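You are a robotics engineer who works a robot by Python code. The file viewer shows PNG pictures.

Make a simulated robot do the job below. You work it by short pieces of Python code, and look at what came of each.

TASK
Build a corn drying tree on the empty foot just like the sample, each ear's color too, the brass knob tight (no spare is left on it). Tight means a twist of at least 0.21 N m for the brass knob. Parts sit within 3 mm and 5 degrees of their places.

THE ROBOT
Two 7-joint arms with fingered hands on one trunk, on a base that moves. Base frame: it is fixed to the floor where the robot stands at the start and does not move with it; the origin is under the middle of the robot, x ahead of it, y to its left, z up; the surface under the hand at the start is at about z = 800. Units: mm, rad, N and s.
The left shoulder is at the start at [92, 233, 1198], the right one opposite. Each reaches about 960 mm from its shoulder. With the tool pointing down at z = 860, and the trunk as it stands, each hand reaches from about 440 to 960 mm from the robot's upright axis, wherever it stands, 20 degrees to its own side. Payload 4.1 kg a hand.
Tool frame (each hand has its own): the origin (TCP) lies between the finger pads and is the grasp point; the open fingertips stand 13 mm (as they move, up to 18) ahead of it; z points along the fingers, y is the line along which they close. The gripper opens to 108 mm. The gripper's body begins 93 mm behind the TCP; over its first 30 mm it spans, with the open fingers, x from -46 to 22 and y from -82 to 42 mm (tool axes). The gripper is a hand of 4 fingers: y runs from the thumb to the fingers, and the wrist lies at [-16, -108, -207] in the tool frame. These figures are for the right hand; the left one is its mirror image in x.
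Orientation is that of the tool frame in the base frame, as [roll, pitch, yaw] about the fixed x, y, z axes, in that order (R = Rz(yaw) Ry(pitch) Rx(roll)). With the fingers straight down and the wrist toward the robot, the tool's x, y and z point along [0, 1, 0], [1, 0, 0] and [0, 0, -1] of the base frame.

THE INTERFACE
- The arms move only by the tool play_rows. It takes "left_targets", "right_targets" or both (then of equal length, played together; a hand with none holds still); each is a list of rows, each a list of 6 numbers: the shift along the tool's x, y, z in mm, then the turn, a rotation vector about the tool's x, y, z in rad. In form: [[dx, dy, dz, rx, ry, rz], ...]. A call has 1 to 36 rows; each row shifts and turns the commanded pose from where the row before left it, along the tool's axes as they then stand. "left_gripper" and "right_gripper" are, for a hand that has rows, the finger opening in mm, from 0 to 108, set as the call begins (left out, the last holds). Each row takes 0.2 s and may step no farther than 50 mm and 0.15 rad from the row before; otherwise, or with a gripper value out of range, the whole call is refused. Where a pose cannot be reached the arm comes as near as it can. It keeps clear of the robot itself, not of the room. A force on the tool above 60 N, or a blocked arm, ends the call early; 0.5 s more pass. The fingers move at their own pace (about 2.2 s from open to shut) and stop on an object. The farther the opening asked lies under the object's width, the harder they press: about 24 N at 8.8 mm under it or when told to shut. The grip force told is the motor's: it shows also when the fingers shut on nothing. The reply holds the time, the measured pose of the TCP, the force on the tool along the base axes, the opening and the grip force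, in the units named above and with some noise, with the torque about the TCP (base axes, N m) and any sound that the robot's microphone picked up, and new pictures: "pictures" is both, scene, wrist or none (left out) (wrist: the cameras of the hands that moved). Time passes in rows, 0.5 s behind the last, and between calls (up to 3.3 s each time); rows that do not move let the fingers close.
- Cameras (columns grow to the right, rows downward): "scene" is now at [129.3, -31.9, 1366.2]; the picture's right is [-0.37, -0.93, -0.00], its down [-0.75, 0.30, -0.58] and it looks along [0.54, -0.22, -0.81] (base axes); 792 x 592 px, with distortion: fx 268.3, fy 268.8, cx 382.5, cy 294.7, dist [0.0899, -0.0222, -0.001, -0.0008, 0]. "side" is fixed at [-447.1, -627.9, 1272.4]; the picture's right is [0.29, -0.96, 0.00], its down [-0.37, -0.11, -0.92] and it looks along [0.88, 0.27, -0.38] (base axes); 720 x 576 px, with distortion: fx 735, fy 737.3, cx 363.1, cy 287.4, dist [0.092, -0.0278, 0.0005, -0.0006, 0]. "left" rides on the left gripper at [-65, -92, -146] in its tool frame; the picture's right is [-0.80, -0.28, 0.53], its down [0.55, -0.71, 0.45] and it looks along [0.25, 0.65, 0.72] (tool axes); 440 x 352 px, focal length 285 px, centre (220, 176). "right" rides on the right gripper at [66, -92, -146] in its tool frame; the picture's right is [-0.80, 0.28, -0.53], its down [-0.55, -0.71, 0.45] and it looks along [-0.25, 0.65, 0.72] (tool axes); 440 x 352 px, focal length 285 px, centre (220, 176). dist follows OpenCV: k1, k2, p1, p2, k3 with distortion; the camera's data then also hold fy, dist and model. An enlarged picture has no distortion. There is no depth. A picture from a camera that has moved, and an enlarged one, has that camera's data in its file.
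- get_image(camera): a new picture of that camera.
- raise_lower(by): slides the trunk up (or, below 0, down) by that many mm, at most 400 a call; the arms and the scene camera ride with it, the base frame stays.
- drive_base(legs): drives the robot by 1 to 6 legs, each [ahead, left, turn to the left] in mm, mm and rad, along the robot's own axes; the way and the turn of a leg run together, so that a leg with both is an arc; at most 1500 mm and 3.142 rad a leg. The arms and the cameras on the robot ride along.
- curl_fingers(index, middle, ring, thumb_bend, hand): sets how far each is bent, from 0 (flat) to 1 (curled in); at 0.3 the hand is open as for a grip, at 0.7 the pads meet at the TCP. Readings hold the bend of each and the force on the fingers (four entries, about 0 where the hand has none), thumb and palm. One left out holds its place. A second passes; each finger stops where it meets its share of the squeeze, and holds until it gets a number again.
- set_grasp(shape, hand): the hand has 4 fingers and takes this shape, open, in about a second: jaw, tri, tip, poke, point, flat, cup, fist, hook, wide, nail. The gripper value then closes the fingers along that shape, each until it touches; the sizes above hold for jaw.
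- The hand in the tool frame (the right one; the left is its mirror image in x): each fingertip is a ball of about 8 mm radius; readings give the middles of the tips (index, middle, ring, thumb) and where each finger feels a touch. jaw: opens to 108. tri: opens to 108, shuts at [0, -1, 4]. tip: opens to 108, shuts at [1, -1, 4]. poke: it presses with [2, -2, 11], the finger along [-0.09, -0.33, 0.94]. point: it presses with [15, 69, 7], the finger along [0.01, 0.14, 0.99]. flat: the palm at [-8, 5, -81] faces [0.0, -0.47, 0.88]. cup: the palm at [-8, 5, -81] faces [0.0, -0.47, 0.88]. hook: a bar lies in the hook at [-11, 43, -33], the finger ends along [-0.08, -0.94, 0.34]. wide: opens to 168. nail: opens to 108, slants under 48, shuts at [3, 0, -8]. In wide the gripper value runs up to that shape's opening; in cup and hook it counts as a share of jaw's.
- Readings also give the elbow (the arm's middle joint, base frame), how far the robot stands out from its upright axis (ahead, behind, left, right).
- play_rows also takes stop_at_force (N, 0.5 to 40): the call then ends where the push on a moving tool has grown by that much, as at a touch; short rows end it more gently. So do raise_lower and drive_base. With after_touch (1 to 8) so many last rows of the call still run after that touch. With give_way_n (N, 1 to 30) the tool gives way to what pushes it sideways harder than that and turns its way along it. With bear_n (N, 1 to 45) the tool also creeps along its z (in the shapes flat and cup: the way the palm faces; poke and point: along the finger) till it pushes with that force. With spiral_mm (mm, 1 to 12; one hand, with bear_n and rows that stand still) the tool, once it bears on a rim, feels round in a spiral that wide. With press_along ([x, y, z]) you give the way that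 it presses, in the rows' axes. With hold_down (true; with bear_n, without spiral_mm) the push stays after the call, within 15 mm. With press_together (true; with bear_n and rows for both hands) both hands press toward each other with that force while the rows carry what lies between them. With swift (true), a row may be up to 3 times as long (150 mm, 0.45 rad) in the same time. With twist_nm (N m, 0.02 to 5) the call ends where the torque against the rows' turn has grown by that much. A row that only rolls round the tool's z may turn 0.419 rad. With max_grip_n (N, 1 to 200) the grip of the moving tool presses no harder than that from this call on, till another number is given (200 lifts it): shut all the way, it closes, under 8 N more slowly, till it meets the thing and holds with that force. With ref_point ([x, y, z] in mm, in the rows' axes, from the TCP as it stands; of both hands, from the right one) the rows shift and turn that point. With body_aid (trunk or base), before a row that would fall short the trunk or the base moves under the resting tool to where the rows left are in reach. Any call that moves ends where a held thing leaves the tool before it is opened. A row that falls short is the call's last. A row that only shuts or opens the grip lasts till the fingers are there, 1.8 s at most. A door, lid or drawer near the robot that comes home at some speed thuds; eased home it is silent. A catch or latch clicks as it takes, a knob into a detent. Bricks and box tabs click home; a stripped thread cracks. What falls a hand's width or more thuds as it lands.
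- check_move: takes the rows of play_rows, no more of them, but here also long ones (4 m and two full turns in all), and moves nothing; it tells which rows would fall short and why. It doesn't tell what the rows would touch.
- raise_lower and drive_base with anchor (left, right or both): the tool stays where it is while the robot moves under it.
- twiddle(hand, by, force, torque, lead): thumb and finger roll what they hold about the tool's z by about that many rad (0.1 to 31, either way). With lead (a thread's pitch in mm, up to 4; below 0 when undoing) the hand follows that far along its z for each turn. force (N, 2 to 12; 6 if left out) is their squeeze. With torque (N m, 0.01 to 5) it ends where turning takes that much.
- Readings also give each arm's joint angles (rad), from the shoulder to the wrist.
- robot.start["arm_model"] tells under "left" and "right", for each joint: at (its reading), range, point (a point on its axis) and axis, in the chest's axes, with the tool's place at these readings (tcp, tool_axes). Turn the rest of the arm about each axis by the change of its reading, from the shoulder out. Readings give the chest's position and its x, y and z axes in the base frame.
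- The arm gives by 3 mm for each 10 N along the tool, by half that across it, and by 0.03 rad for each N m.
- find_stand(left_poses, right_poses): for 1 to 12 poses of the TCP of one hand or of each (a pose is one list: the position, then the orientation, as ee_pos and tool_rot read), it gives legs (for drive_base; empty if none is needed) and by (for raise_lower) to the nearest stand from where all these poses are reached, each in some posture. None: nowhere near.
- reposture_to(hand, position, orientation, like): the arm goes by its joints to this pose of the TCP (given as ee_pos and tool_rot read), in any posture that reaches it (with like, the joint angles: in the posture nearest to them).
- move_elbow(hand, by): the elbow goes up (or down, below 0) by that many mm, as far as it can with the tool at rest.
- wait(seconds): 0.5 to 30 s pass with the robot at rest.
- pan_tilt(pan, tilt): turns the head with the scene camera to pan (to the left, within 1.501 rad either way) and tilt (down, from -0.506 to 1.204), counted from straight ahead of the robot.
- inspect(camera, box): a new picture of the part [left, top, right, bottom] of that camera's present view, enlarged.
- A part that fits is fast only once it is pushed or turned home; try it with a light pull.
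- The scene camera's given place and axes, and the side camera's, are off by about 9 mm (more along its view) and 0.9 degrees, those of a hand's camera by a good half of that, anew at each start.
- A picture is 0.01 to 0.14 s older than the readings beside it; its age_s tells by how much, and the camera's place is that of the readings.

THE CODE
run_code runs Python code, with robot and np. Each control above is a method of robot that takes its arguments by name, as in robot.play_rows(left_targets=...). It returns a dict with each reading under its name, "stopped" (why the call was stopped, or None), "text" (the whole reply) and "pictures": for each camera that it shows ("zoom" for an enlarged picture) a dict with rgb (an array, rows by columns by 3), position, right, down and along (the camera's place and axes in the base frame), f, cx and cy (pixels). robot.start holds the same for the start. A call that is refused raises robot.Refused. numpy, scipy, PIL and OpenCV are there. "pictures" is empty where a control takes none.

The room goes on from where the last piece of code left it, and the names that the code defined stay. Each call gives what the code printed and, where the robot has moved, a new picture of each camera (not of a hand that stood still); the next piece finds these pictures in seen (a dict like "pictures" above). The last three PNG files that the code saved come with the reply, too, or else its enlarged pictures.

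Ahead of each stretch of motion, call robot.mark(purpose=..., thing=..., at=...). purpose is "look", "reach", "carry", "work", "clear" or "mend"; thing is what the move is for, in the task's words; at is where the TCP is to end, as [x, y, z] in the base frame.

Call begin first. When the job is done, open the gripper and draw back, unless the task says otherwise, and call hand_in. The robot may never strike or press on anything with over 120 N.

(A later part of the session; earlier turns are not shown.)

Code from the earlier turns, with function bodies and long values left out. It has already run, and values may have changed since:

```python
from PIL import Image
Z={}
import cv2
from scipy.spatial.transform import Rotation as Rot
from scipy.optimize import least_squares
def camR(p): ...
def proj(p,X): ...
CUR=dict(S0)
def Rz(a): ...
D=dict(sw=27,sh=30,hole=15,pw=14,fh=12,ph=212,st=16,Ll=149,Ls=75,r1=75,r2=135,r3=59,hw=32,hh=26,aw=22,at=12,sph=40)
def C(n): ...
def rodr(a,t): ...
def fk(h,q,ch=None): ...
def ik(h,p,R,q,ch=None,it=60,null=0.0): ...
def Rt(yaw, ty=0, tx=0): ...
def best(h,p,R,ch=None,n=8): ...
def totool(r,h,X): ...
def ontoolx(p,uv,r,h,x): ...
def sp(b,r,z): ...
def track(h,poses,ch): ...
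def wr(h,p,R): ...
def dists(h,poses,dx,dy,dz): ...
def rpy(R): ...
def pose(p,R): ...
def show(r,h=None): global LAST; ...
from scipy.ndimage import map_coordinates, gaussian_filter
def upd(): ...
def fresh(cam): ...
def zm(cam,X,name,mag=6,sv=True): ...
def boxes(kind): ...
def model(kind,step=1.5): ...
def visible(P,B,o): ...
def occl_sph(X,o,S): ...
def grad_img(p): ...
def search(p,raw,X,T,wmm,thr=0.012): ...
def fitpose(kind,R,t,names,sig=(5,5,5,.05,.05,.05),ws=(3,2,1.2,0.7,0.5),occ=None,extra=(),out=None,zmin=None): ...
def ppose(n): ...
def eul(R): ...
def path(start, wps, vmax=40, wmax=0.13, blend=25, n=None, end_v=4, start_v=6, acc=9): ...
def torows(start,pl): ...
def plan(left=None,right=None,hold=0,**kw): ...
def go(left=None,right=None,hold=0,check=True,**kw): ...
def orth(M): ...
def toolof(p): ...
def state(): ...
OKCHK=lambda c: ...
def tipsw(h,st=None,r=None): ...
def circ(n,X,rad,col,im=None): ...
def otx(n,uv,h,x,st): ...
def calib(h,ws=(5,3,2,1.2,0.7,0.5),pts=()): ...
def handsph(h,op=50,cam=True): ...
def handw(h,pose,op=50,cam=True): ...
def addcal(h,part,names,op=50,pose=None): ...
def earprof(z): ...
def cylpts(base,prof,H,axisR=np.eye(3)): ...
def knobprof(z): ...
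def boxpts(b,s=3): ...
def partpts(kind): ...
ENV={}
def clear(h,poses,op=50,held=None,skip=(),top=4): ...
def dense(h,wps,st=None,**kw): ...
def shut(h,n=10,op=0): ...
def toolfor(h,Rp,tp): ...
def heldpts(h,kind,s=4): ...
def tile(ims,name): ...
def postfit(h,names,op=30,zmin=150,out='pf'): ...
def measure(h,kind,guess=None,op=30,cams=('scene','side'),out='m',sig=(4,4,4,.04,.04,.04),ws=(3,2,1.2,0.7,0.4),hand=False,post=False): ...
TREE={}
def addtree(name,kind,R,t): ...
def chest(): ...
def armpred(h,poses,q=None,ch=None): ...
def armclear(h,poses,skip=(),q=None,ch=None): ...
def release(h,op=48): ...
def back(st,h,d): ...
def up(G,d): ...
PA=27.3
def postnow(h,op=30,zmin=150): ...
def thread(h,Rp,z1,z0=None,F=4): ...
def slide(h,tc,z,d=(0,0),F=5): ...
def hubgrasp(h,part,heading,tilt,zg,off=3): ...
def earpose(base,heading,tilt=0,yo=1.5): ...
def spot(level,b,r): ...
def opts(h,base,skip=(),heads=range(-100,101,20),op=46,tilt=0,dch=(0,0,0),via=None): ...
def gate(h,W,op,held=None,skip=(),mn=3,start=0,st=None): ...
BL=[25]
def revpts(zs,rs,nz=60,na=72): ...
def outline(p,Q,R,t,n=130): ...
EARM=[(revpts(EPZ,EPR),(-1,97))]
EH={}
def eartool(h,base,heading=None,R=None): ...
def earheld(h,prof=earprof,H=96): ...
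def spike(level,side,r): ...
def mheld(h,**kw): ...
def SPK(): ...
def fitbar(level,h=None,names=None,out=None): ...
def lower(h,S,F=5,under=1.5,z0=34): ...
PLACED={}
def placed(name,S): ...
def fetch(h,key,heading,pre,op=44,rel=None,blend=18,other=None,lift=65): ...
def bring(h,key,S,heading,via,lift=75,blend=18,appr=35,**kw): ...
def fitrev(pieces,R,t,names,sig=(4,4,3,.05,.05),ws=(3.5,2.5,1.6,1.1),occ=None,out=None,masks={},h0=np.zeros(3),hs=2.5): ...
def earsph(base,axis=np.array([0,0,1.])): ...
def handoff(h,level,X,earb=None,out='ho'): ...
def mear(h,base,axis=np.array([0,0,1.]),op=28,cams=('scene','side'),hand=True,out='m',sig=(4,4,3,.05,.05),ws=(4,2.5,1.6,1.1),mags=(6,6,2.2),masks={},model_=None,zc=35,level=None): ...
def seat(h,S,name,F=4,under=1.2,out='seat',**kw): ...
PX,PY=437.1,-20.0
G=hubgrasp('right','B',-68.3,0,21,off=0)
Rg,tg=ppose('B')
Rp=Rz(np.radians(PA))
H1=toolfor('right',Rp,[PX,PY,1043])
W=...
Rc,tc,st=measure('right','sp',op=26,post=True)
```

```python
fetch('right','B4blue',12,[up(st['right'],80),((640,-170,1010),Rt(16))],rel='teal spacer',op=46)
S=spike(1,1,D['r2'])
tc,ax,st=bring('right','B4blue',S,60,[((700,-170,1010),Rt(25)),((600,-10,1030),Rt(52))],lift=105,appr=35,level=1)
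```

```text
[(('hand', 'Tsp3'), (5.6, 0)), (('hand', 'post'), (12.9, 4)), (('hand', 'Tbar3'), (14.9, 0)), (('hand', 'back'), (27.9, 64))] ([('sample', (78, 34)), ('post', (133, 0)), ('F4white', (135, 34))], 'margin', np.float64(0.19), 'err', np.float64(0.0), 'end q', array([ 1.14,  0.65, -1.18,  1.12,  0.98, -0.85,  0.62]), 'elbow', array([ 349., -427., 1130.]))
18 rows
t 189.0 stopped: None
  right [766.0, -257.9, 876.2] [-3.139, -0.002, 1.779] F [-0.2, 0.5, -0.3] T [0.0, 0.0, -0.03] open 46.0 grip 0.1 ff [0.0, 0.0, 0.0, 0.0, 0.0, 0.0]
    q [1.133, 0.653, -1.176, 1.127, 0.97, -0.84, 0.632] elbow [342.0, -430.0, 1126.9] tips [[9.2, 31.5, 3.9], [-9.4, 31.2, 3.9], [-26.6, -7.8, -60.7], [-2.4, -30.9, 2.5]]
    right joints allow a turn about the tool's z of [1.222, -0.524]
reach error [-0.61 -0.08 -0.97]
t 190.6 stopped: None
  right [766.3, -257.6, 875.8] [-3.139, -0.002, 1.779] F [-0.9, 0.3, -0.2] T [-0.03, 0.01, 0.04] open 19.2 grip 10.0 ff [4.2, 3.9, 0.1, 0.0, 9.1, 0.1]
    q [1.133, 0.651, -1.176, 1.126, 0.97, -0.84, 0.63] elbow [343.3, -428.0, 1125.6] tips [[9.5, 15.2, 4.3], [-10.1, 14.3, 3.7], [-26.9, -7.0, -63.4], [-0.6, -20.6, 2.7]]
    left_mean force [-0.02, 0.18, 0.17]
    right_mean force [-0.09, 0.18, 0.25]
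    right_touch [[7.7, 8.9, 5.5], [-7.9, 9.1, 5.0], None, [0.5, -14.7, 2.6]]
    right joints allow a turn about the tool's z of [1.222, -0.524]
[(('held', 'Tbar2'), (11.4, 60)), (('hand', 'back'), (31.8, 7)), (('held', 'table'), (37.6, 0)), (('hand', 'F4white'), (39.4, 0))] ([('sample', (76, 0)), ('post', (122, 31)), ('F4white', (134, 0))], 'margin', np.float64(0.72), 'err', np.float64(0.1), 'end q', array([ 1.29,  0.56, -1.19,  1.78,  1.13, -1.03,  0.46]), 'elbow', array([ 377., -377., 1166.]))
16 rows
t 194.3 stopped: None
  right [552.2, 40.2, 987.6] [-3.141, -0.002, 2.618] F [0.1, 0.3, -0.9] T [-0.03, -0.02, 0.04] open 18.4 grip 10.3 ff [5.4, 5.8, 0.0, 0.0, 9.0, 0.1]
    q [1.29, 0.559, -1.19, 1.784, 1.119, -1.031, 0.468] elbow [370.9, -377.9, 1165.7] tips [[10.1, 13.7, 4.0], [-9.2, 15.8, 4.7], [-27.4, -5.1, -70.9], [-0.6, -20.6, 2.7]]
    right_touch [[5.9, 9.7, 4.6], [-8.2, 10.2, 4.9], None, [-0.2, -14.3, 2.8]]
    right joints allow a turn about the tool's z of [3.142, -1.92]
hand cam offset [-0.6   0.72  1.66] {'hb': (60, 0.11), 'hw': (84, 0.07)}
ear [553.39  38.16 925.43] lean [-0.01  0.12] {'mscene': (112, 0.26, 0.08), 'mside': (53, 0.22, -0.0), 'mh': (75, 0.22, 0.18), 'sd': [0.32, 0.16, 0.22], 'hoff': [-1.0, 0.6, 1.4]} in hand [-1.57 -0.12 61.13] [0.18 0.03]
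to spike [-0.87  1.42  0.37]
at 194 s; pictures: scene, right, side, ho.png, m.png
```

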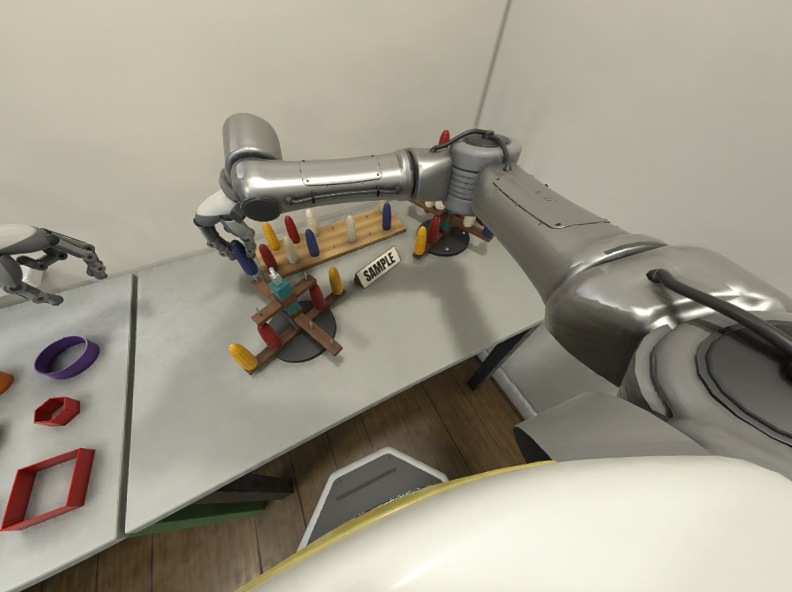

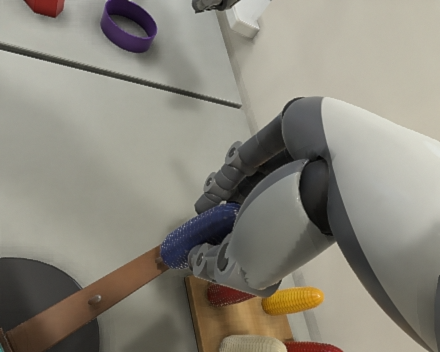

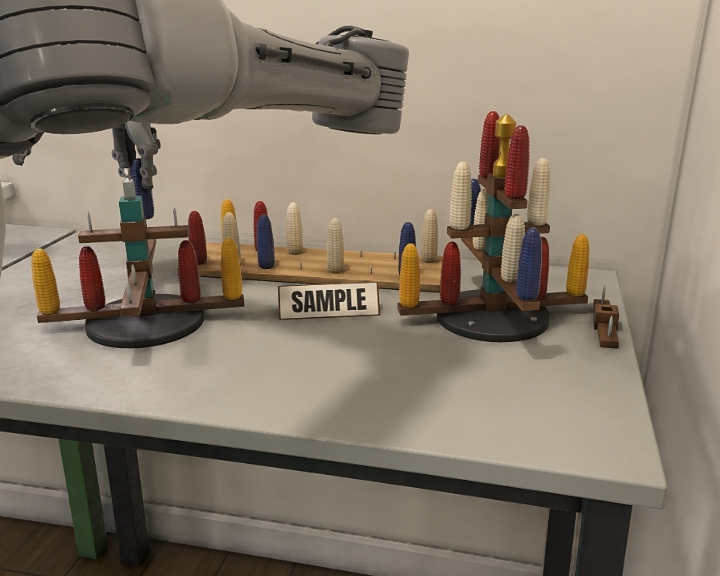

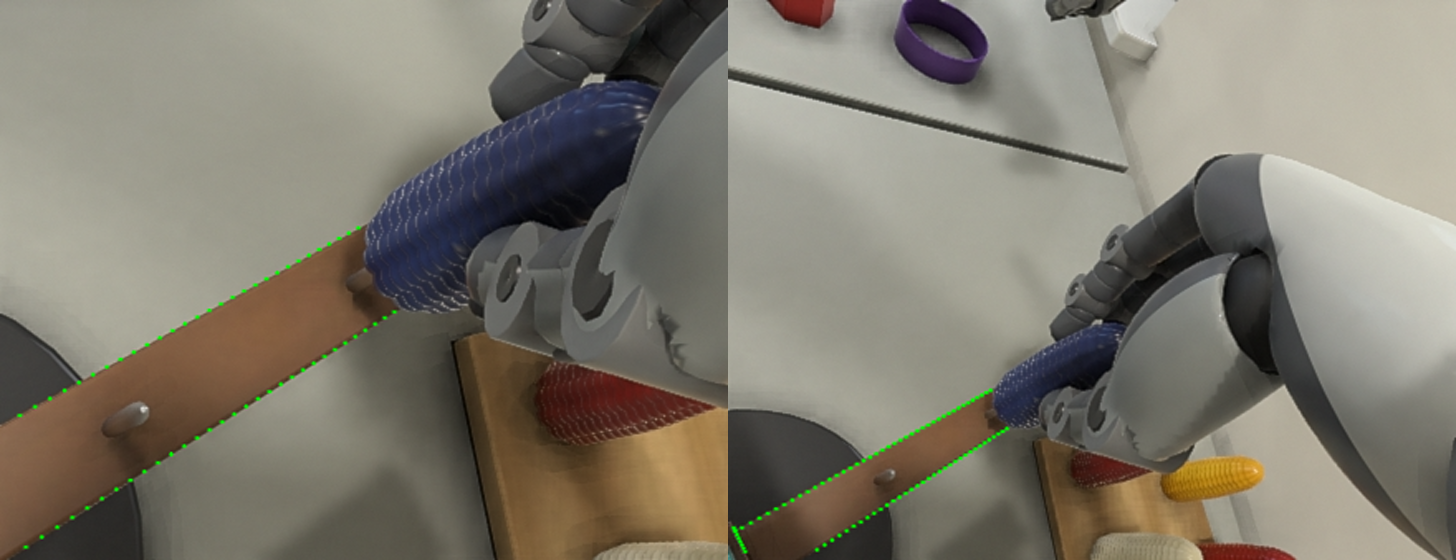

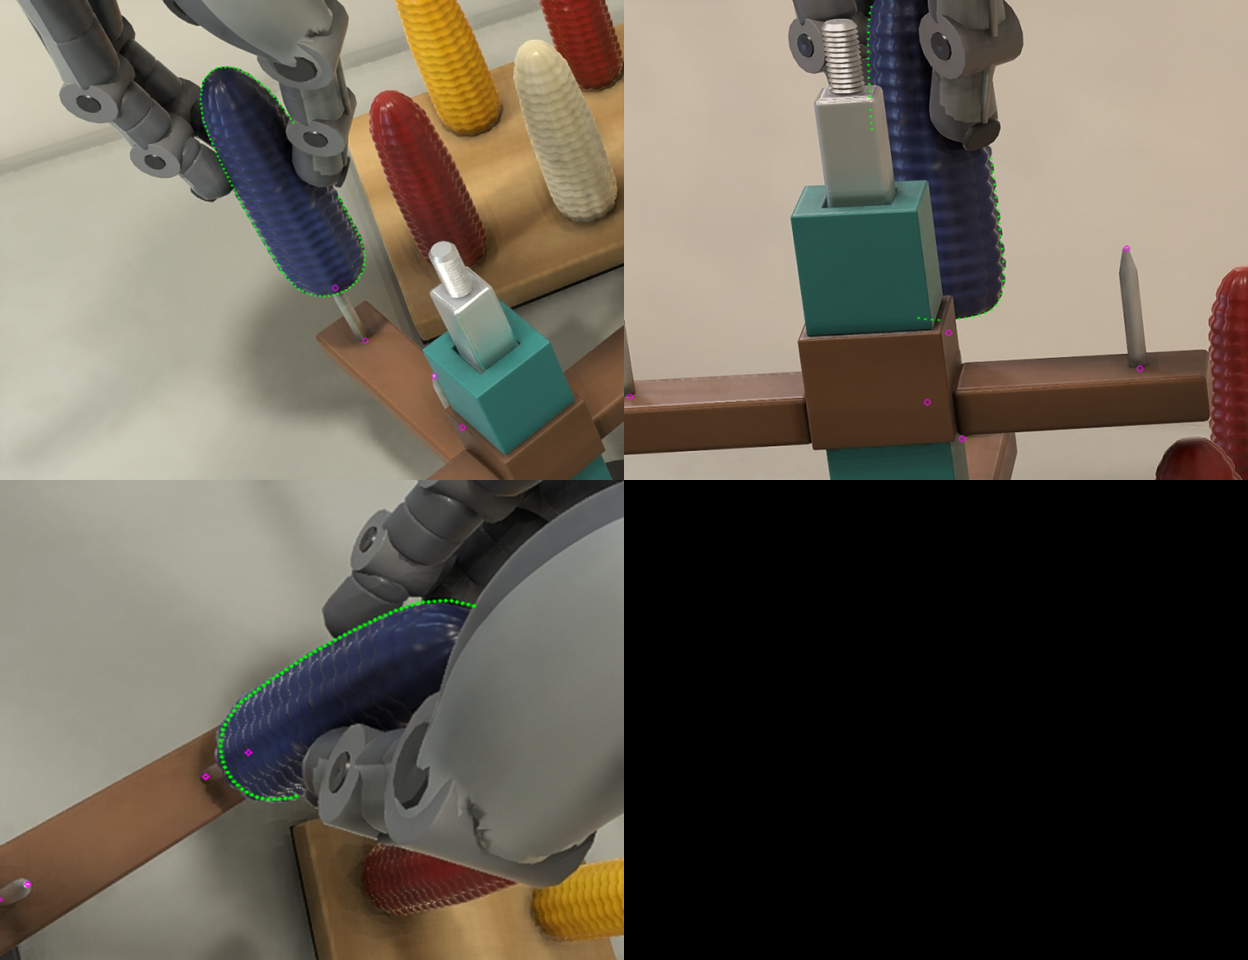

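```python
st=seat('right',S,'f130',F=3,under=1.0,out=None)
fetch('right','B2white',15,[up(st['right'],70),((680,-60,1000),Rt(30))],rel='blue ear')
S=spike(1,1,D['r1'])
tc,ax,st=bring('right','B2white',S,100,[((670,-110,1020),Rt(45)),((540,-40,1050),Rt(92))],lift=110,appr=45,level=1)
```

```text
13 rows
t 197.4 stopped: None
  right [551.5, 39.7, 948.4] [-3.14, -0.002, 2.615] F [1.5, 1.0, -0.3] T [0.01, -0.01, 0.0] open 18.7 grip 10.0 ff [5.1, 5.0, 0.0, 0.0, 9.1, 0.1]
    q [1.234, 0.536, -1.22, 1.761, 1.056, -0.993, 0.463] elbow [368.1, -378.1, 1145.2] tips [[10.1, 13.7, 4.0], [-10.0, 15.1, 4.4], [-27.4, -5.1, -70.9], [-0.6, -20.6, 2.7]]
    left_mean force [-0.13, 0.4, -0.33]
    right_mean force [0.57, 0.27, 0.22]
    right_touch [[6.0, 9.9, 5.2], [-8.1, 10.8, 5.1], None, [-0.1, -15.2, 3.2]]
    right joints allow a turn about the tool's z of [3.142, -1.745]
ear [552.69  37.63 886.94] lean [0.46 0.54] {'mscene': (110, 0.23, 0.02), 'mside': (36, 0.28, -0.08), 'mh': (77, 0.14, 0.0), 'sd': [0.4, 0.17, 0.28], 'hoff': [-1.1, 2.1, -0.8]} in hand [-2.33 -1.58 61.77] [-0.05  0.64]
seat error [ 0.18 -1.94 -0.86]
[(('hand', 'Ef130'), (7.3, 0)), (('hand', 'F2blue'), (32.0, 50)), (('hand', 'B1red'), (33.5, 50)), (('hand', 'back'), (33.6, 50))] ([('post', (94, 0)), ('Tsp3', (126, 0)), ('F2blue', (129, 25))], 'margin', np.float64(0.72), 'err', np.float64(0.0), 'end q', array([ 1.18,  0.49, -1.22,  1.13,  0.87, -0.9 ,  0.77]), 'elbow', array([ 367., -365., 1116.]))
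14 rows
t 202.1 stopped: None
  right [753.8, -134.6, 876.9] [-3.132, -0.001, 1.838] F [0.0, 0.4, 0.8] T [0.01, -0.02, 0.0] open 43.5 grip 0.0 ff [0.0, 0.1, 0.0, 0.0, 0.1, 0.1]
    q [1.18, 0.483, -1.204, 1.119, 0.873, -0.906, 0.749] elbow [363.4, -365.9, 1117.5] tips [[9.8, 30.0, 5.2], [-9.6, 30.0, 4.0], [-27.3, -7.9, -60.2], [-3.6, -29.4, 3.6]]
    right joints allow a turn about the tool's z of [1.222, -0.698]
reach error [ 0.48 -1.19 -2.99]
t 203.6 stopped: None
  right [753.9, -134.6, 877.2] [-3.132, -0.001, 1.838] F [-0.8, -0.4, -0.4] T [0.01, -0.02, 0.02] open 21.3 grip 7.0 ff [1.9, 1.3, 0.0, 0.0, 3.1, 0.0]
    q [1.18, 0.483, -1.204, 1.119, 0.873, -0.906, 0.749] elbow [363.4, -365.9, 1117.5] tips [[9.9, 14.4, 3.7], [-9.9, 13.8, 3.9], [-27.3, -7.9, -60.2], [-1.1, -22.7, 3.3]]
    left_mean force [0.08, -0.09, -0.07]
    right_mean force [0.2, 0.23, 0.23]
    right_touch [[5.8, 9.3, 4.4], [-7.1, 8.2, 5.0], None, [-0.9, -17.1, 2.7]]
    right joints allow a turn about the tool's z of [1.222, -0.698]
[(('held', 'Tbar2'), (11.4, 75)), (('hand', 'Ef130'), (30.0, 75)), (('held', 'B1red'), (33.2, 0)), (('hand', 'B1red'), (33.9, 0))] ([('F4white', (134, 0)), ('F2blue', (135, 0)), ('back', (141, 5))], 'margin', np.float64(0.74), 'err', np.float64(0.1), 'end q', array([ 1.27,  0.6 , -1.05,  1.77,  1.66, -1.15, -0.42]), 'elbow', array([ 373., -393., 1168.]))
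19 rows
t 207.9 stopped: None
  right [498.6, 13.2, 986.5] [-3.136, 0.0, -2.971] F [0.2, -0.6, -1.3] T [0.03, -0.04, 0.02] open 18.5 grip 6.8 ff [4.0, 2.6, 0.1, 0.0, 6.2, 0.0]
    q [1.257, 0.592, -1.072, 1.765, 1.639, -1.126, -0.419] elbow [367.2, -392.1, 1172.3] tips [[9.2, 13.9, 3.8], [-9.9, 13.8, 3.9], [-27.1, -3.3, -71.0], [-1.0, -21.8, 3.7]]
    right_touch [[6.2, 9.4, 4.5], [-7.3, 7.6, 4.3], None, [-1.3, -15.4, 3.9]]
    right joints allow a turn about the tool's z of [2.967, -2.618]
hand cam offset [-0.68  1.66  1.08] {'hb': (115, 0.36), 'hw': (222, 0.63)}
ear [498.35  15.02 922.78] lean [ 1.41 -0.06] {'mscene': (74, 0.23, 0.02), 'mside': (44, 0.45, 0.14), 'mh': (65, 0.12, 0.07), 'sd': [0.33, 0.2, 0.31], 'hoff': [-0.6, 1.2, 0.9]} in hand [-0.2   1.14 63.54] [-1.31 -0.66]
to spike [-0.64 -3.74  3.02]
at 208 s; pictures: scene, right, side, ho.png, m.png
```

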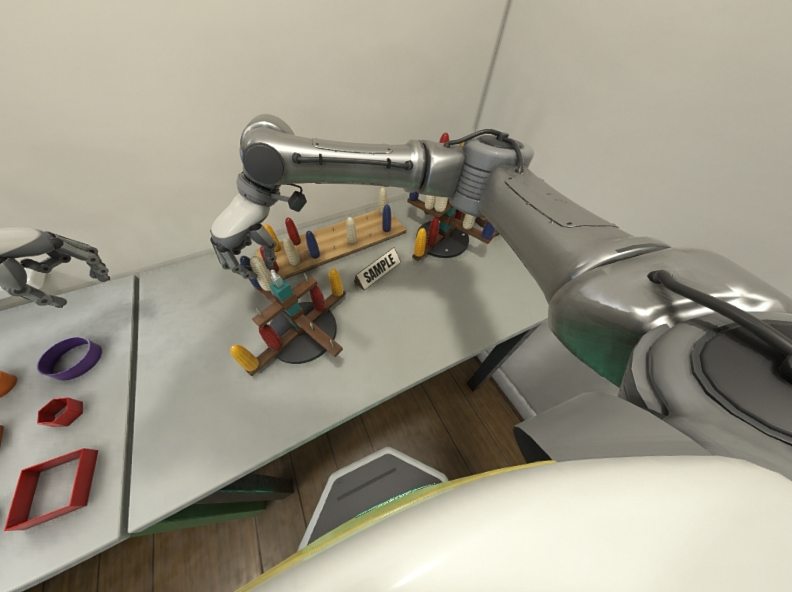

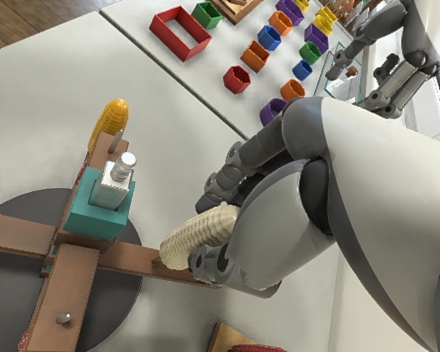

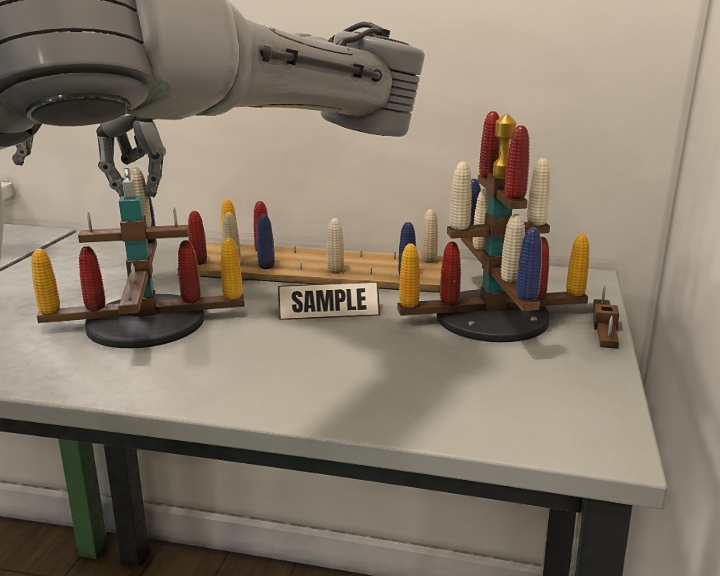

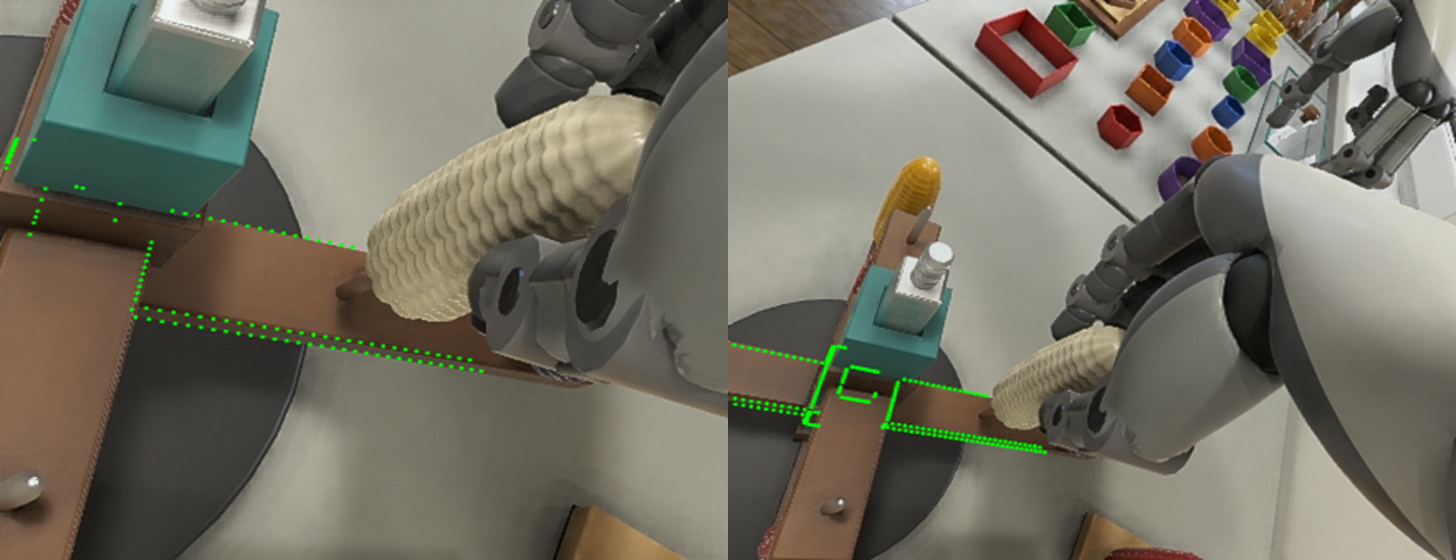

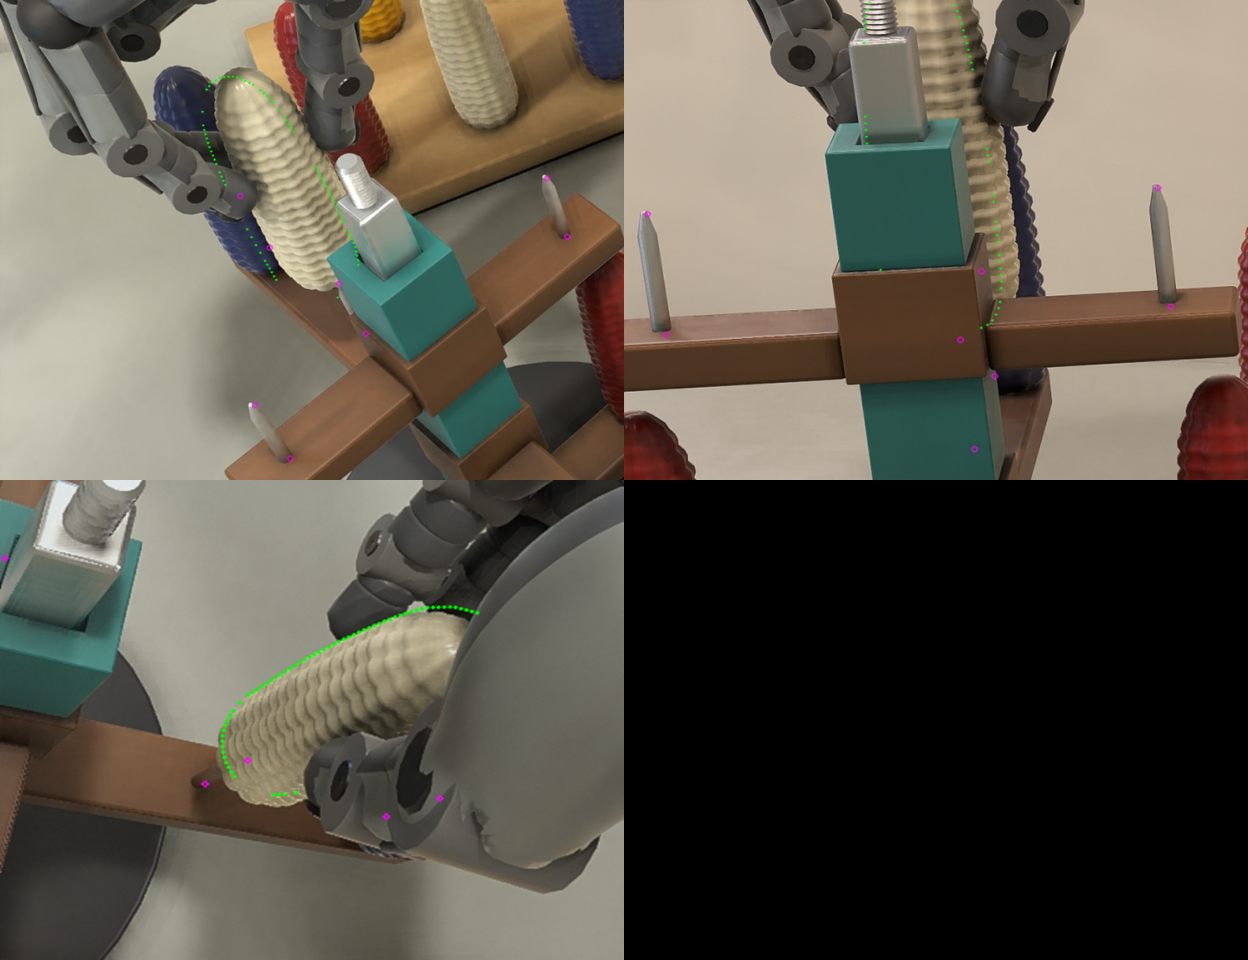

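```python
_occl0=occl_sph
def treevis(X,o,skip=None):
    ok=np.ones(len(X),bool)
    for n,(kind,R,t) in list(TREE.items())+[('post',('post',)+ppose('post'))]:
        if n==skip:continue
        B=[np.array(b)+np.array([-1,1,-1,1,-1,1])*1.0 for b in boxes(kind)]+([(-5,5,-5,5,217,236)] if kind=='post' else [])
        ok&=visible((X-t)@R,B,(o-t)@R)
    return ok
TREEOCC=[False,None]
def occl_sph(X,o,S):
    v=_occl0(X,o,S)
    if TREEOCC[0]:v&=treevis(X,o,TREEOCC[1])
    return v
def edgescore(Q,R,t,names,occ,h0):
    sc=[]
    for n in names:
        p=C(n);tt=t+(h0 if Z[n]['cam'] in('left','right') else 0);P,T=outline(p,Q,R,tt,70);X=P@R.T+tt
        oc=occ[np.linalg.norm(occ[:,:3]-p['position'],axis=1)>occ[:,3]+8];v=occl_sph(X,p['position'],oc)
        if v.sum()<5:continue
        uv=proj(p,X[v]);d=proj(p,X[v]+T[v])-uv;nn=np.c_[-d[:,1],d[:,0]]*1.0;g=0
        for G in grad_img(Z[n]):
            g=g+(map_coordinates(G,(uv+nn)[:,::-1].T,order=1,mode='nearest')-map_coordinates(G,(uv-nn)[:,::-1].T,order=1,mode='nearest'))**2
        sc.append(np.minimum(np.sqrt(g),0.7))
    return np.concatenate(sc).mean()
def handoff(h,level,X,earb=None,out='ho'):
    st=state();zm(h,X,'hb',2.2,False);Z['hw']=CUR[h]
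    occ=np.concatenate([handw(h,st[h],26,False)+[0,0,0,2]]+[earsph(b) for b in PLACED.values()]+([earsph(*earb)] if earb else[]))
    nm='bar%d'%(level+1) if not isinstance(level,str) else level;kind,R,t=TREE[nm];TREEOCC[:]=[True,nm]
    try:Rc,tc,info=fitpose(kind,R,t,['hb','hw'],sig=(2,2,2,1e-4,1e-4,1e-4),ws=(3.5,2.2,1.2,0.7),occ=occ,out=out)
    finally:TREEOCC[:]=[False,None]
    print('hand cam offset',tc-t,info);return tc-t
def mear(h,base,axis=np.array([0,0,1.]),op=28,cams=('scene','side'),hand=True,out='m',sig=(4,4,3,.05,.05),ws=(2.5,1.8,1.3,1.1),mags=(6,6,2.2),masks={},model_=None,zc=35,level=None,hs=None):
    st=state();names=[];axis=axis/np.linalg.norm(axis);R=Rot.from_rotvec(np.cross([0,0,1],axis)).as_matrix();c=base+axis*zc;mod=model_ or EARM
    for cam,mg in zip(('scene','side'),mags):
        if cam in cams:fresh(cam);zm(cam,c,'m'+cam,mg,False);names.append('m'+cam)
    if hand:zm(h,c+axis*10,'mh',mags[2],False);names.append('mh')
    kw={} if level is None else dict(h0=handoff(h,level,base-[0,0,30],(base,axis)),hs=hs or 0.5)
    occ=handw(h,st[h],op)+[0,0,0,1.0];TREEOCC[:]=[True,None]
    try:
        Qs=mod[0][0][::5];g=[np.array([a,b,c_]) for a in(-4,-2,0,2,4) for b in(-4,-2,0,2,4) for c_ in(-2,0,2)];fx=[n for n in names if n!='mh'] if level is None else names
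        s=[edgescore(Qs,R,base+d,fx,occ,kw.get('h0',0)) for d in g];b0=base+g[int(np.argmax(s))]
        if level is None and hand:kw=dict(h0=(base-b0)*0.5)
        Rc,tc,info=fitrev(mod,R,b0,names,sig=sig,ws=ws,occ=occ,out=out,masks=masks,**kw)
    finally:TREEOCC[:]=[False,None]
    p,Rh=st[h];EH[h]=(Rh.T@(tc-p),Rh.T@Rc[:,2]);print('ear',tc,'start',b0-base,'lean',np.degrees(Rc[:2,2]),info,'in hand',EH[h][0],np.degrees(EH[h][1][:2]));return tc,Rc[:,2],st
tc,ax,st=mear('right',np.array([498.5,11.5,924.5]),op=26,zc=30,mags=(8,7,2.2),level='bar3');print(S+[0,0,38]-tc)
```

```text
hand cam offset [-0.02 -1.14 -2.29] {'hb': (75, 0.11), 'hw': (180, 0.54)}
ear [501.57  11.98 924.9 ] start [2. 0. 0.] lean [-0.68 -1.27] {'mscene': (79, 0.1, 0.17), 'mside': (33, 0.17, 0.14), 'mh': (54, 0.41, 0.08), 'sd': [0.45, 0.26, 0.44], 'hoff': [-0.5, -1.1, -2.4]} in hand [-2.84 -2.41 61.45] [ 0.96 -1.5 ]
[-3.86 -0.7   0.9 ]
at 208 s; pictures: ho.png, m.png
```

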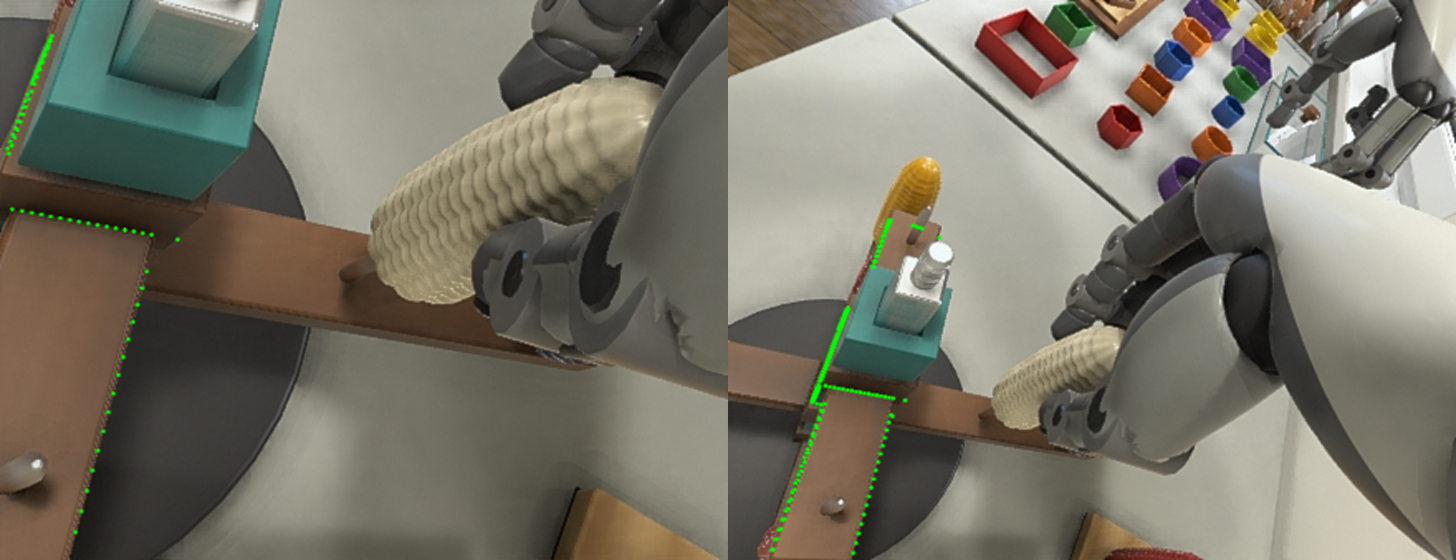

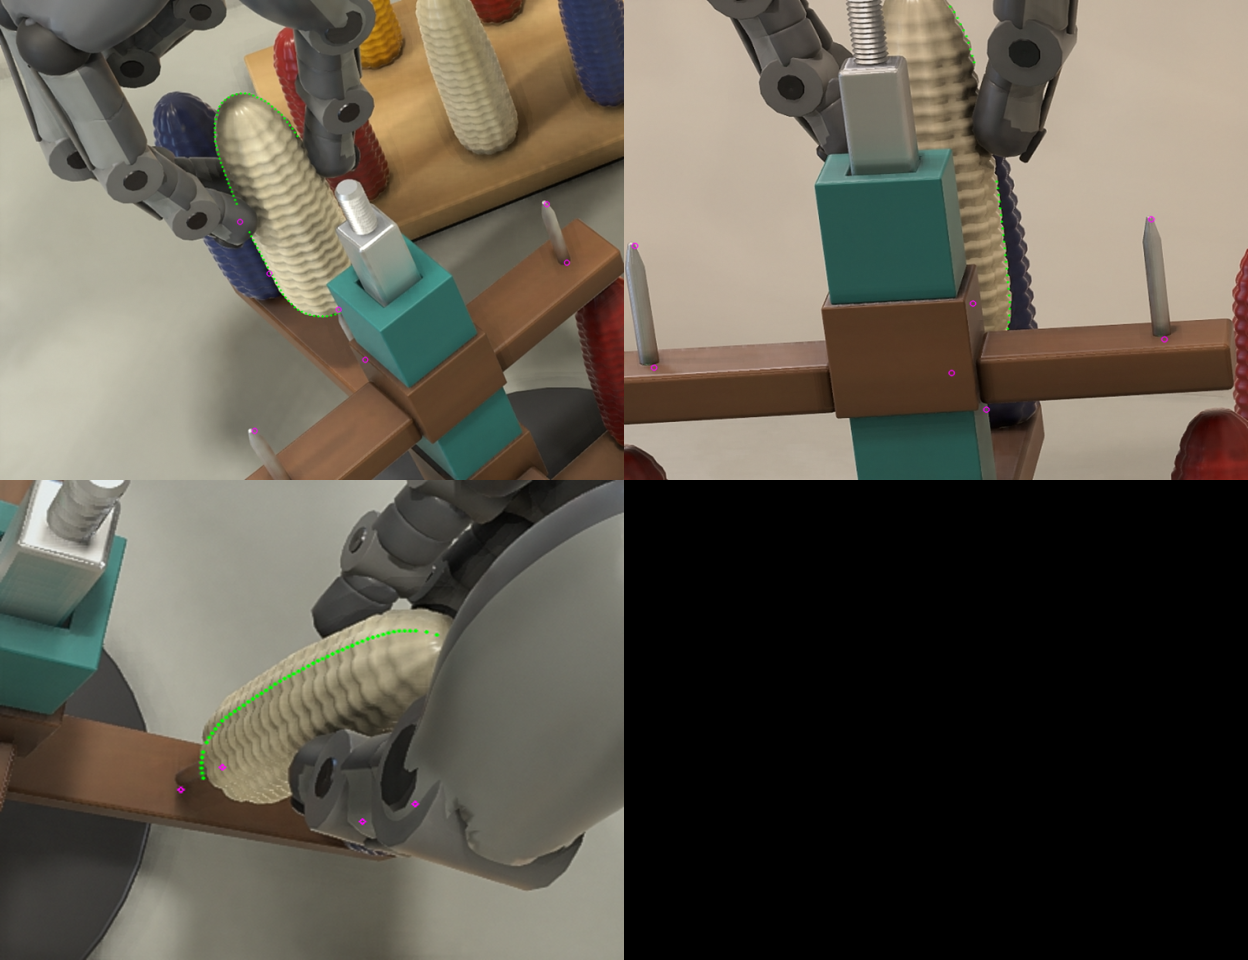

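```python
def handoff(h,level,X,earb=None,out='ho'):
    st=state();zm(h,X+[0,0,10],'hb',1.6,False);Z['hw']=CUR[h]
    occ=np.concatenate([handw(h,st[h],26,False)+[0,0,0,2]]+[earsph(b) for b in PLACED.values()]+([earsph(*earb)] if earb else[]))
    o=C('hb')['position'];PP=[];TT=[]
    for nm,(kind,R,t) in TREE.items():
        P,T,B=model(kind);Xw=P@R.T+t;v=visible(P,B,(o-t)@R)&_occl0(Xw,o,occ)&treevis(Xw,o,nm)&(np.linalg.norm(Xw-X,axis=1)<135)&(np.linalg.norm(P[:,:2],axis=1)>12)
        PP.append(Xw[v]);TT.append(T[v]@R.T)
    P=np.concatenate(PP);T=np.concatenate(TT);best=None
    for d0 in[np.zeros(3)]+[s*2.0*v for v in camR(C('hb'))[:2] for s in(-1,1)]:
        d=d0.copy()
        for w in(2.2,1.4,0.9,0.6):
            M=[]
            for n in('hb','hw'):m,nn,ok,pm=search(C(n),Z[n],P+d,T,w);M.append((C(n),P[ok],m[ok],nn[ok],pm))
            rs=lambda d:np.concatenate([((proj(p,Q+d)-m)*nn).sum(1)/pm for p,Q,m,nn,pm in M])
            def f(d):
                r=rs(d)/max(.3,w/3);return np.r_[np.sign(r)*np.sqrt(np.log1p(r*r))*0.4,d/2]
            d=least_squares(f,d).x
        sc=(np.abs(rs(d))<0.5).sum()
        if best is None or sc>best[0]:best=(sc,d,len(P))
    d=best[1];print('hand cam offset',d,best[0],best[2])
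    if out:
        im=Z['hb']['rgb'].copy();im=cv2.resize(im,None,fx=2,fy=2,interpolation=cv2.INTER_CUBIC)
        for u,v in proj(C('hb'),P+d)*2+0.5:cv2.circle(im,(int(u*16),int(v*16)),14,(0,255,0),-1,cv2.LINE_AA,4)
        Image.fromarray(im).save(out+'.png')
    return d
tc,ax,st=mear('right',np.array([500.5,11.5,924.9]),op=26,zc=30,mags=(8,7,2.2),level=1,hs=0.8);print(S+[0,0,38]-tc)
```

```text
hand cam offset [-2.73  2.54  0.07] 677 595
ear [501.99  11.98 924.62] start [ 2.  0. -2.] lean [-0.87 -1.24] {'mscene': (77, 0.13, 0.22), 'mside': (33, 0.14, 0.12), 'mh': (76, 0.19, 0.3), 'sd': [0.48, 0.26, 0.49], 'hoff': [-3.5, 1.5, -0.3]} in hand [-3.26 -2.48 61.73] [ 1.14 -1.43]
[-4.28 -0.7   1.18]
at 208 s; pictures: ho.png, m.png
```

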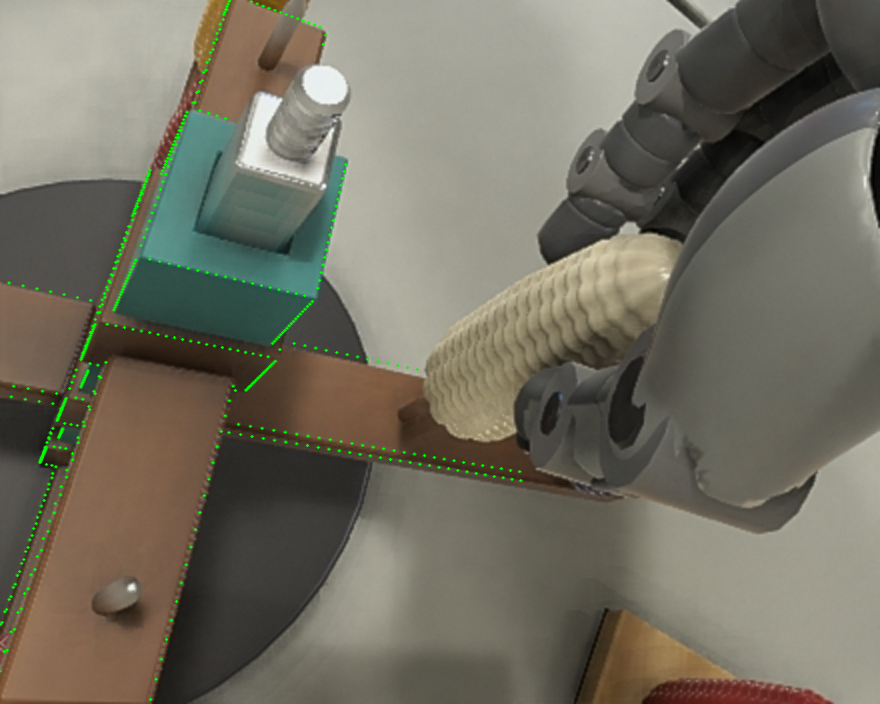

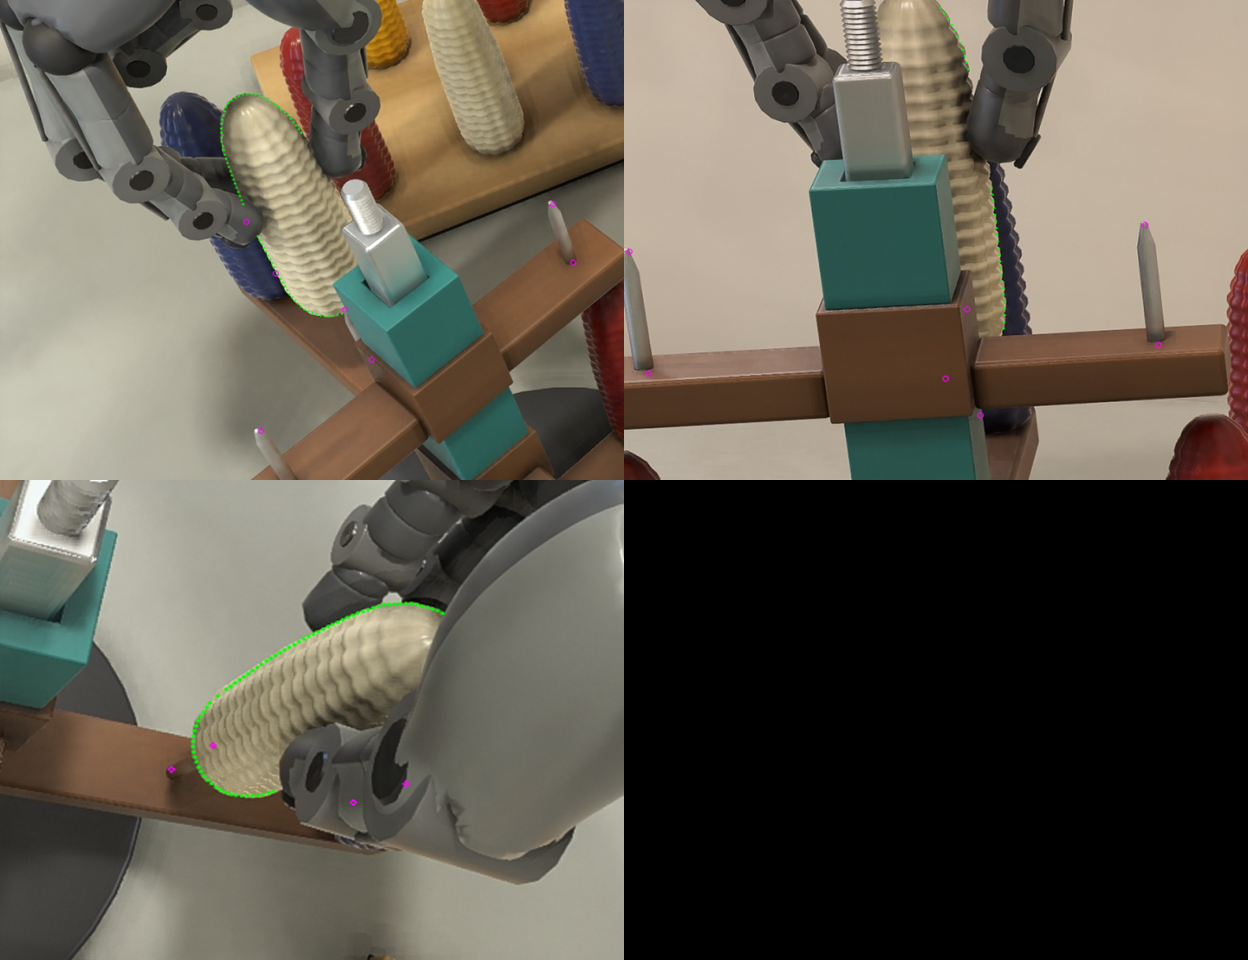

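```python
BARP={}
def fitbar(level,out=None,cams=(('scene',5),('side',3.5)),earb=None):
    nm='bar%d'%(level+1);kind,R,t=TREE[nm];st=state();names=[]
    for c,m in cams:fresh(c);zm(c,t,'b'+c,m,False);names.append('b'+c)
    occ=np.concatenate([handw(a,st[a],30) for a in st]+[earsph(b) for b in PLACED.values()]+([earsph(*earb)] if earb else[]));TREEOCC[:]=[True,nm]
    try:Rc,tc,info=fitpose(kind,R,t,names,sig=(.6,.6,.5,.008,.008,.02),ws=(2.5,1.5,0.8,0.5),occ=occ,out=out)
    finally:TREEOCC[:]=[False,None]
    print('bar',level+1,tc,eul(Rc),info);addtree(nm,kind,Rc,tc);return Rc,tc
def spike(level,side,r):
    kind,R,t=TREE['bar%d'%(level+1)];return t+R@[side*r,0,11]
fitbar(1,earb=(tc,ax),out='bf');S=spike(1,1,D['r1']);print(S)
st=seat('right',S,'f68',F=3,under=1.0,level=1)
```

```text
bar 2 [437.17 -19.84 877.  ] [ 0.28  1.45 27.1 ] {'bscene': (329, 0.15), 'bside': (359, 0.15)}
[498.14  11.29 886.27]
14 rows
t 211.2 stopped: None
  right [495.4, 14.8, 948.5] [-3.119, -0.011, -2.972] F [1.3, 0.0, 1.9] T [0.0, 0.0, 0.01] open 18.7 grip 10.0 ff [6.1, 3.9, 0.0, 0.0, 9.1, 0.0]
    q [1.237, 0.572, -1.127, 1.744, 1.613, -1.087, -0.429] elbow [366.6, -391.7, 1150.1] tips [[9.2, 13.9, 3.8], [-9.5, 13.5, 4.8], [-27.1, -3.3, -71.0], [-1.0, -21.8, 3.7]]
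    left_mean force [-0.02, 0.32, 0.0]
    right_mean force [0.36, 0.05, 2.23]
    right_touch [[5.6, 10.4, 4.7], [-7.3, 8.3, 5.1], None, [-1.1, -15.9, 2.5]]
    right joints allow a turn about the tool's z of [3.142, -2.618]
hand cam offset [-3.02  1.33  2.18] 419 419
ear [497.98  12.02 886.33] start [0. 0. 0.] lean [ 0.05 -0.08] {'mscene': (73, 0.14, 0.21), 'mside': (19, 0.18, 0.07), 'mh': (78, 0.17, 0.25), 'sd': [0.46, 0.27, 0.45], 'hoff': [-3.4, 0.5, 1.7]} in hand [-2.8  -1.85 62.63] [ 0.59 -1.33]
seat error [-0.15  0.73  0.06]
at 211 s; pictures: scene, right, side, bf.png, ho.png, seat.png
```

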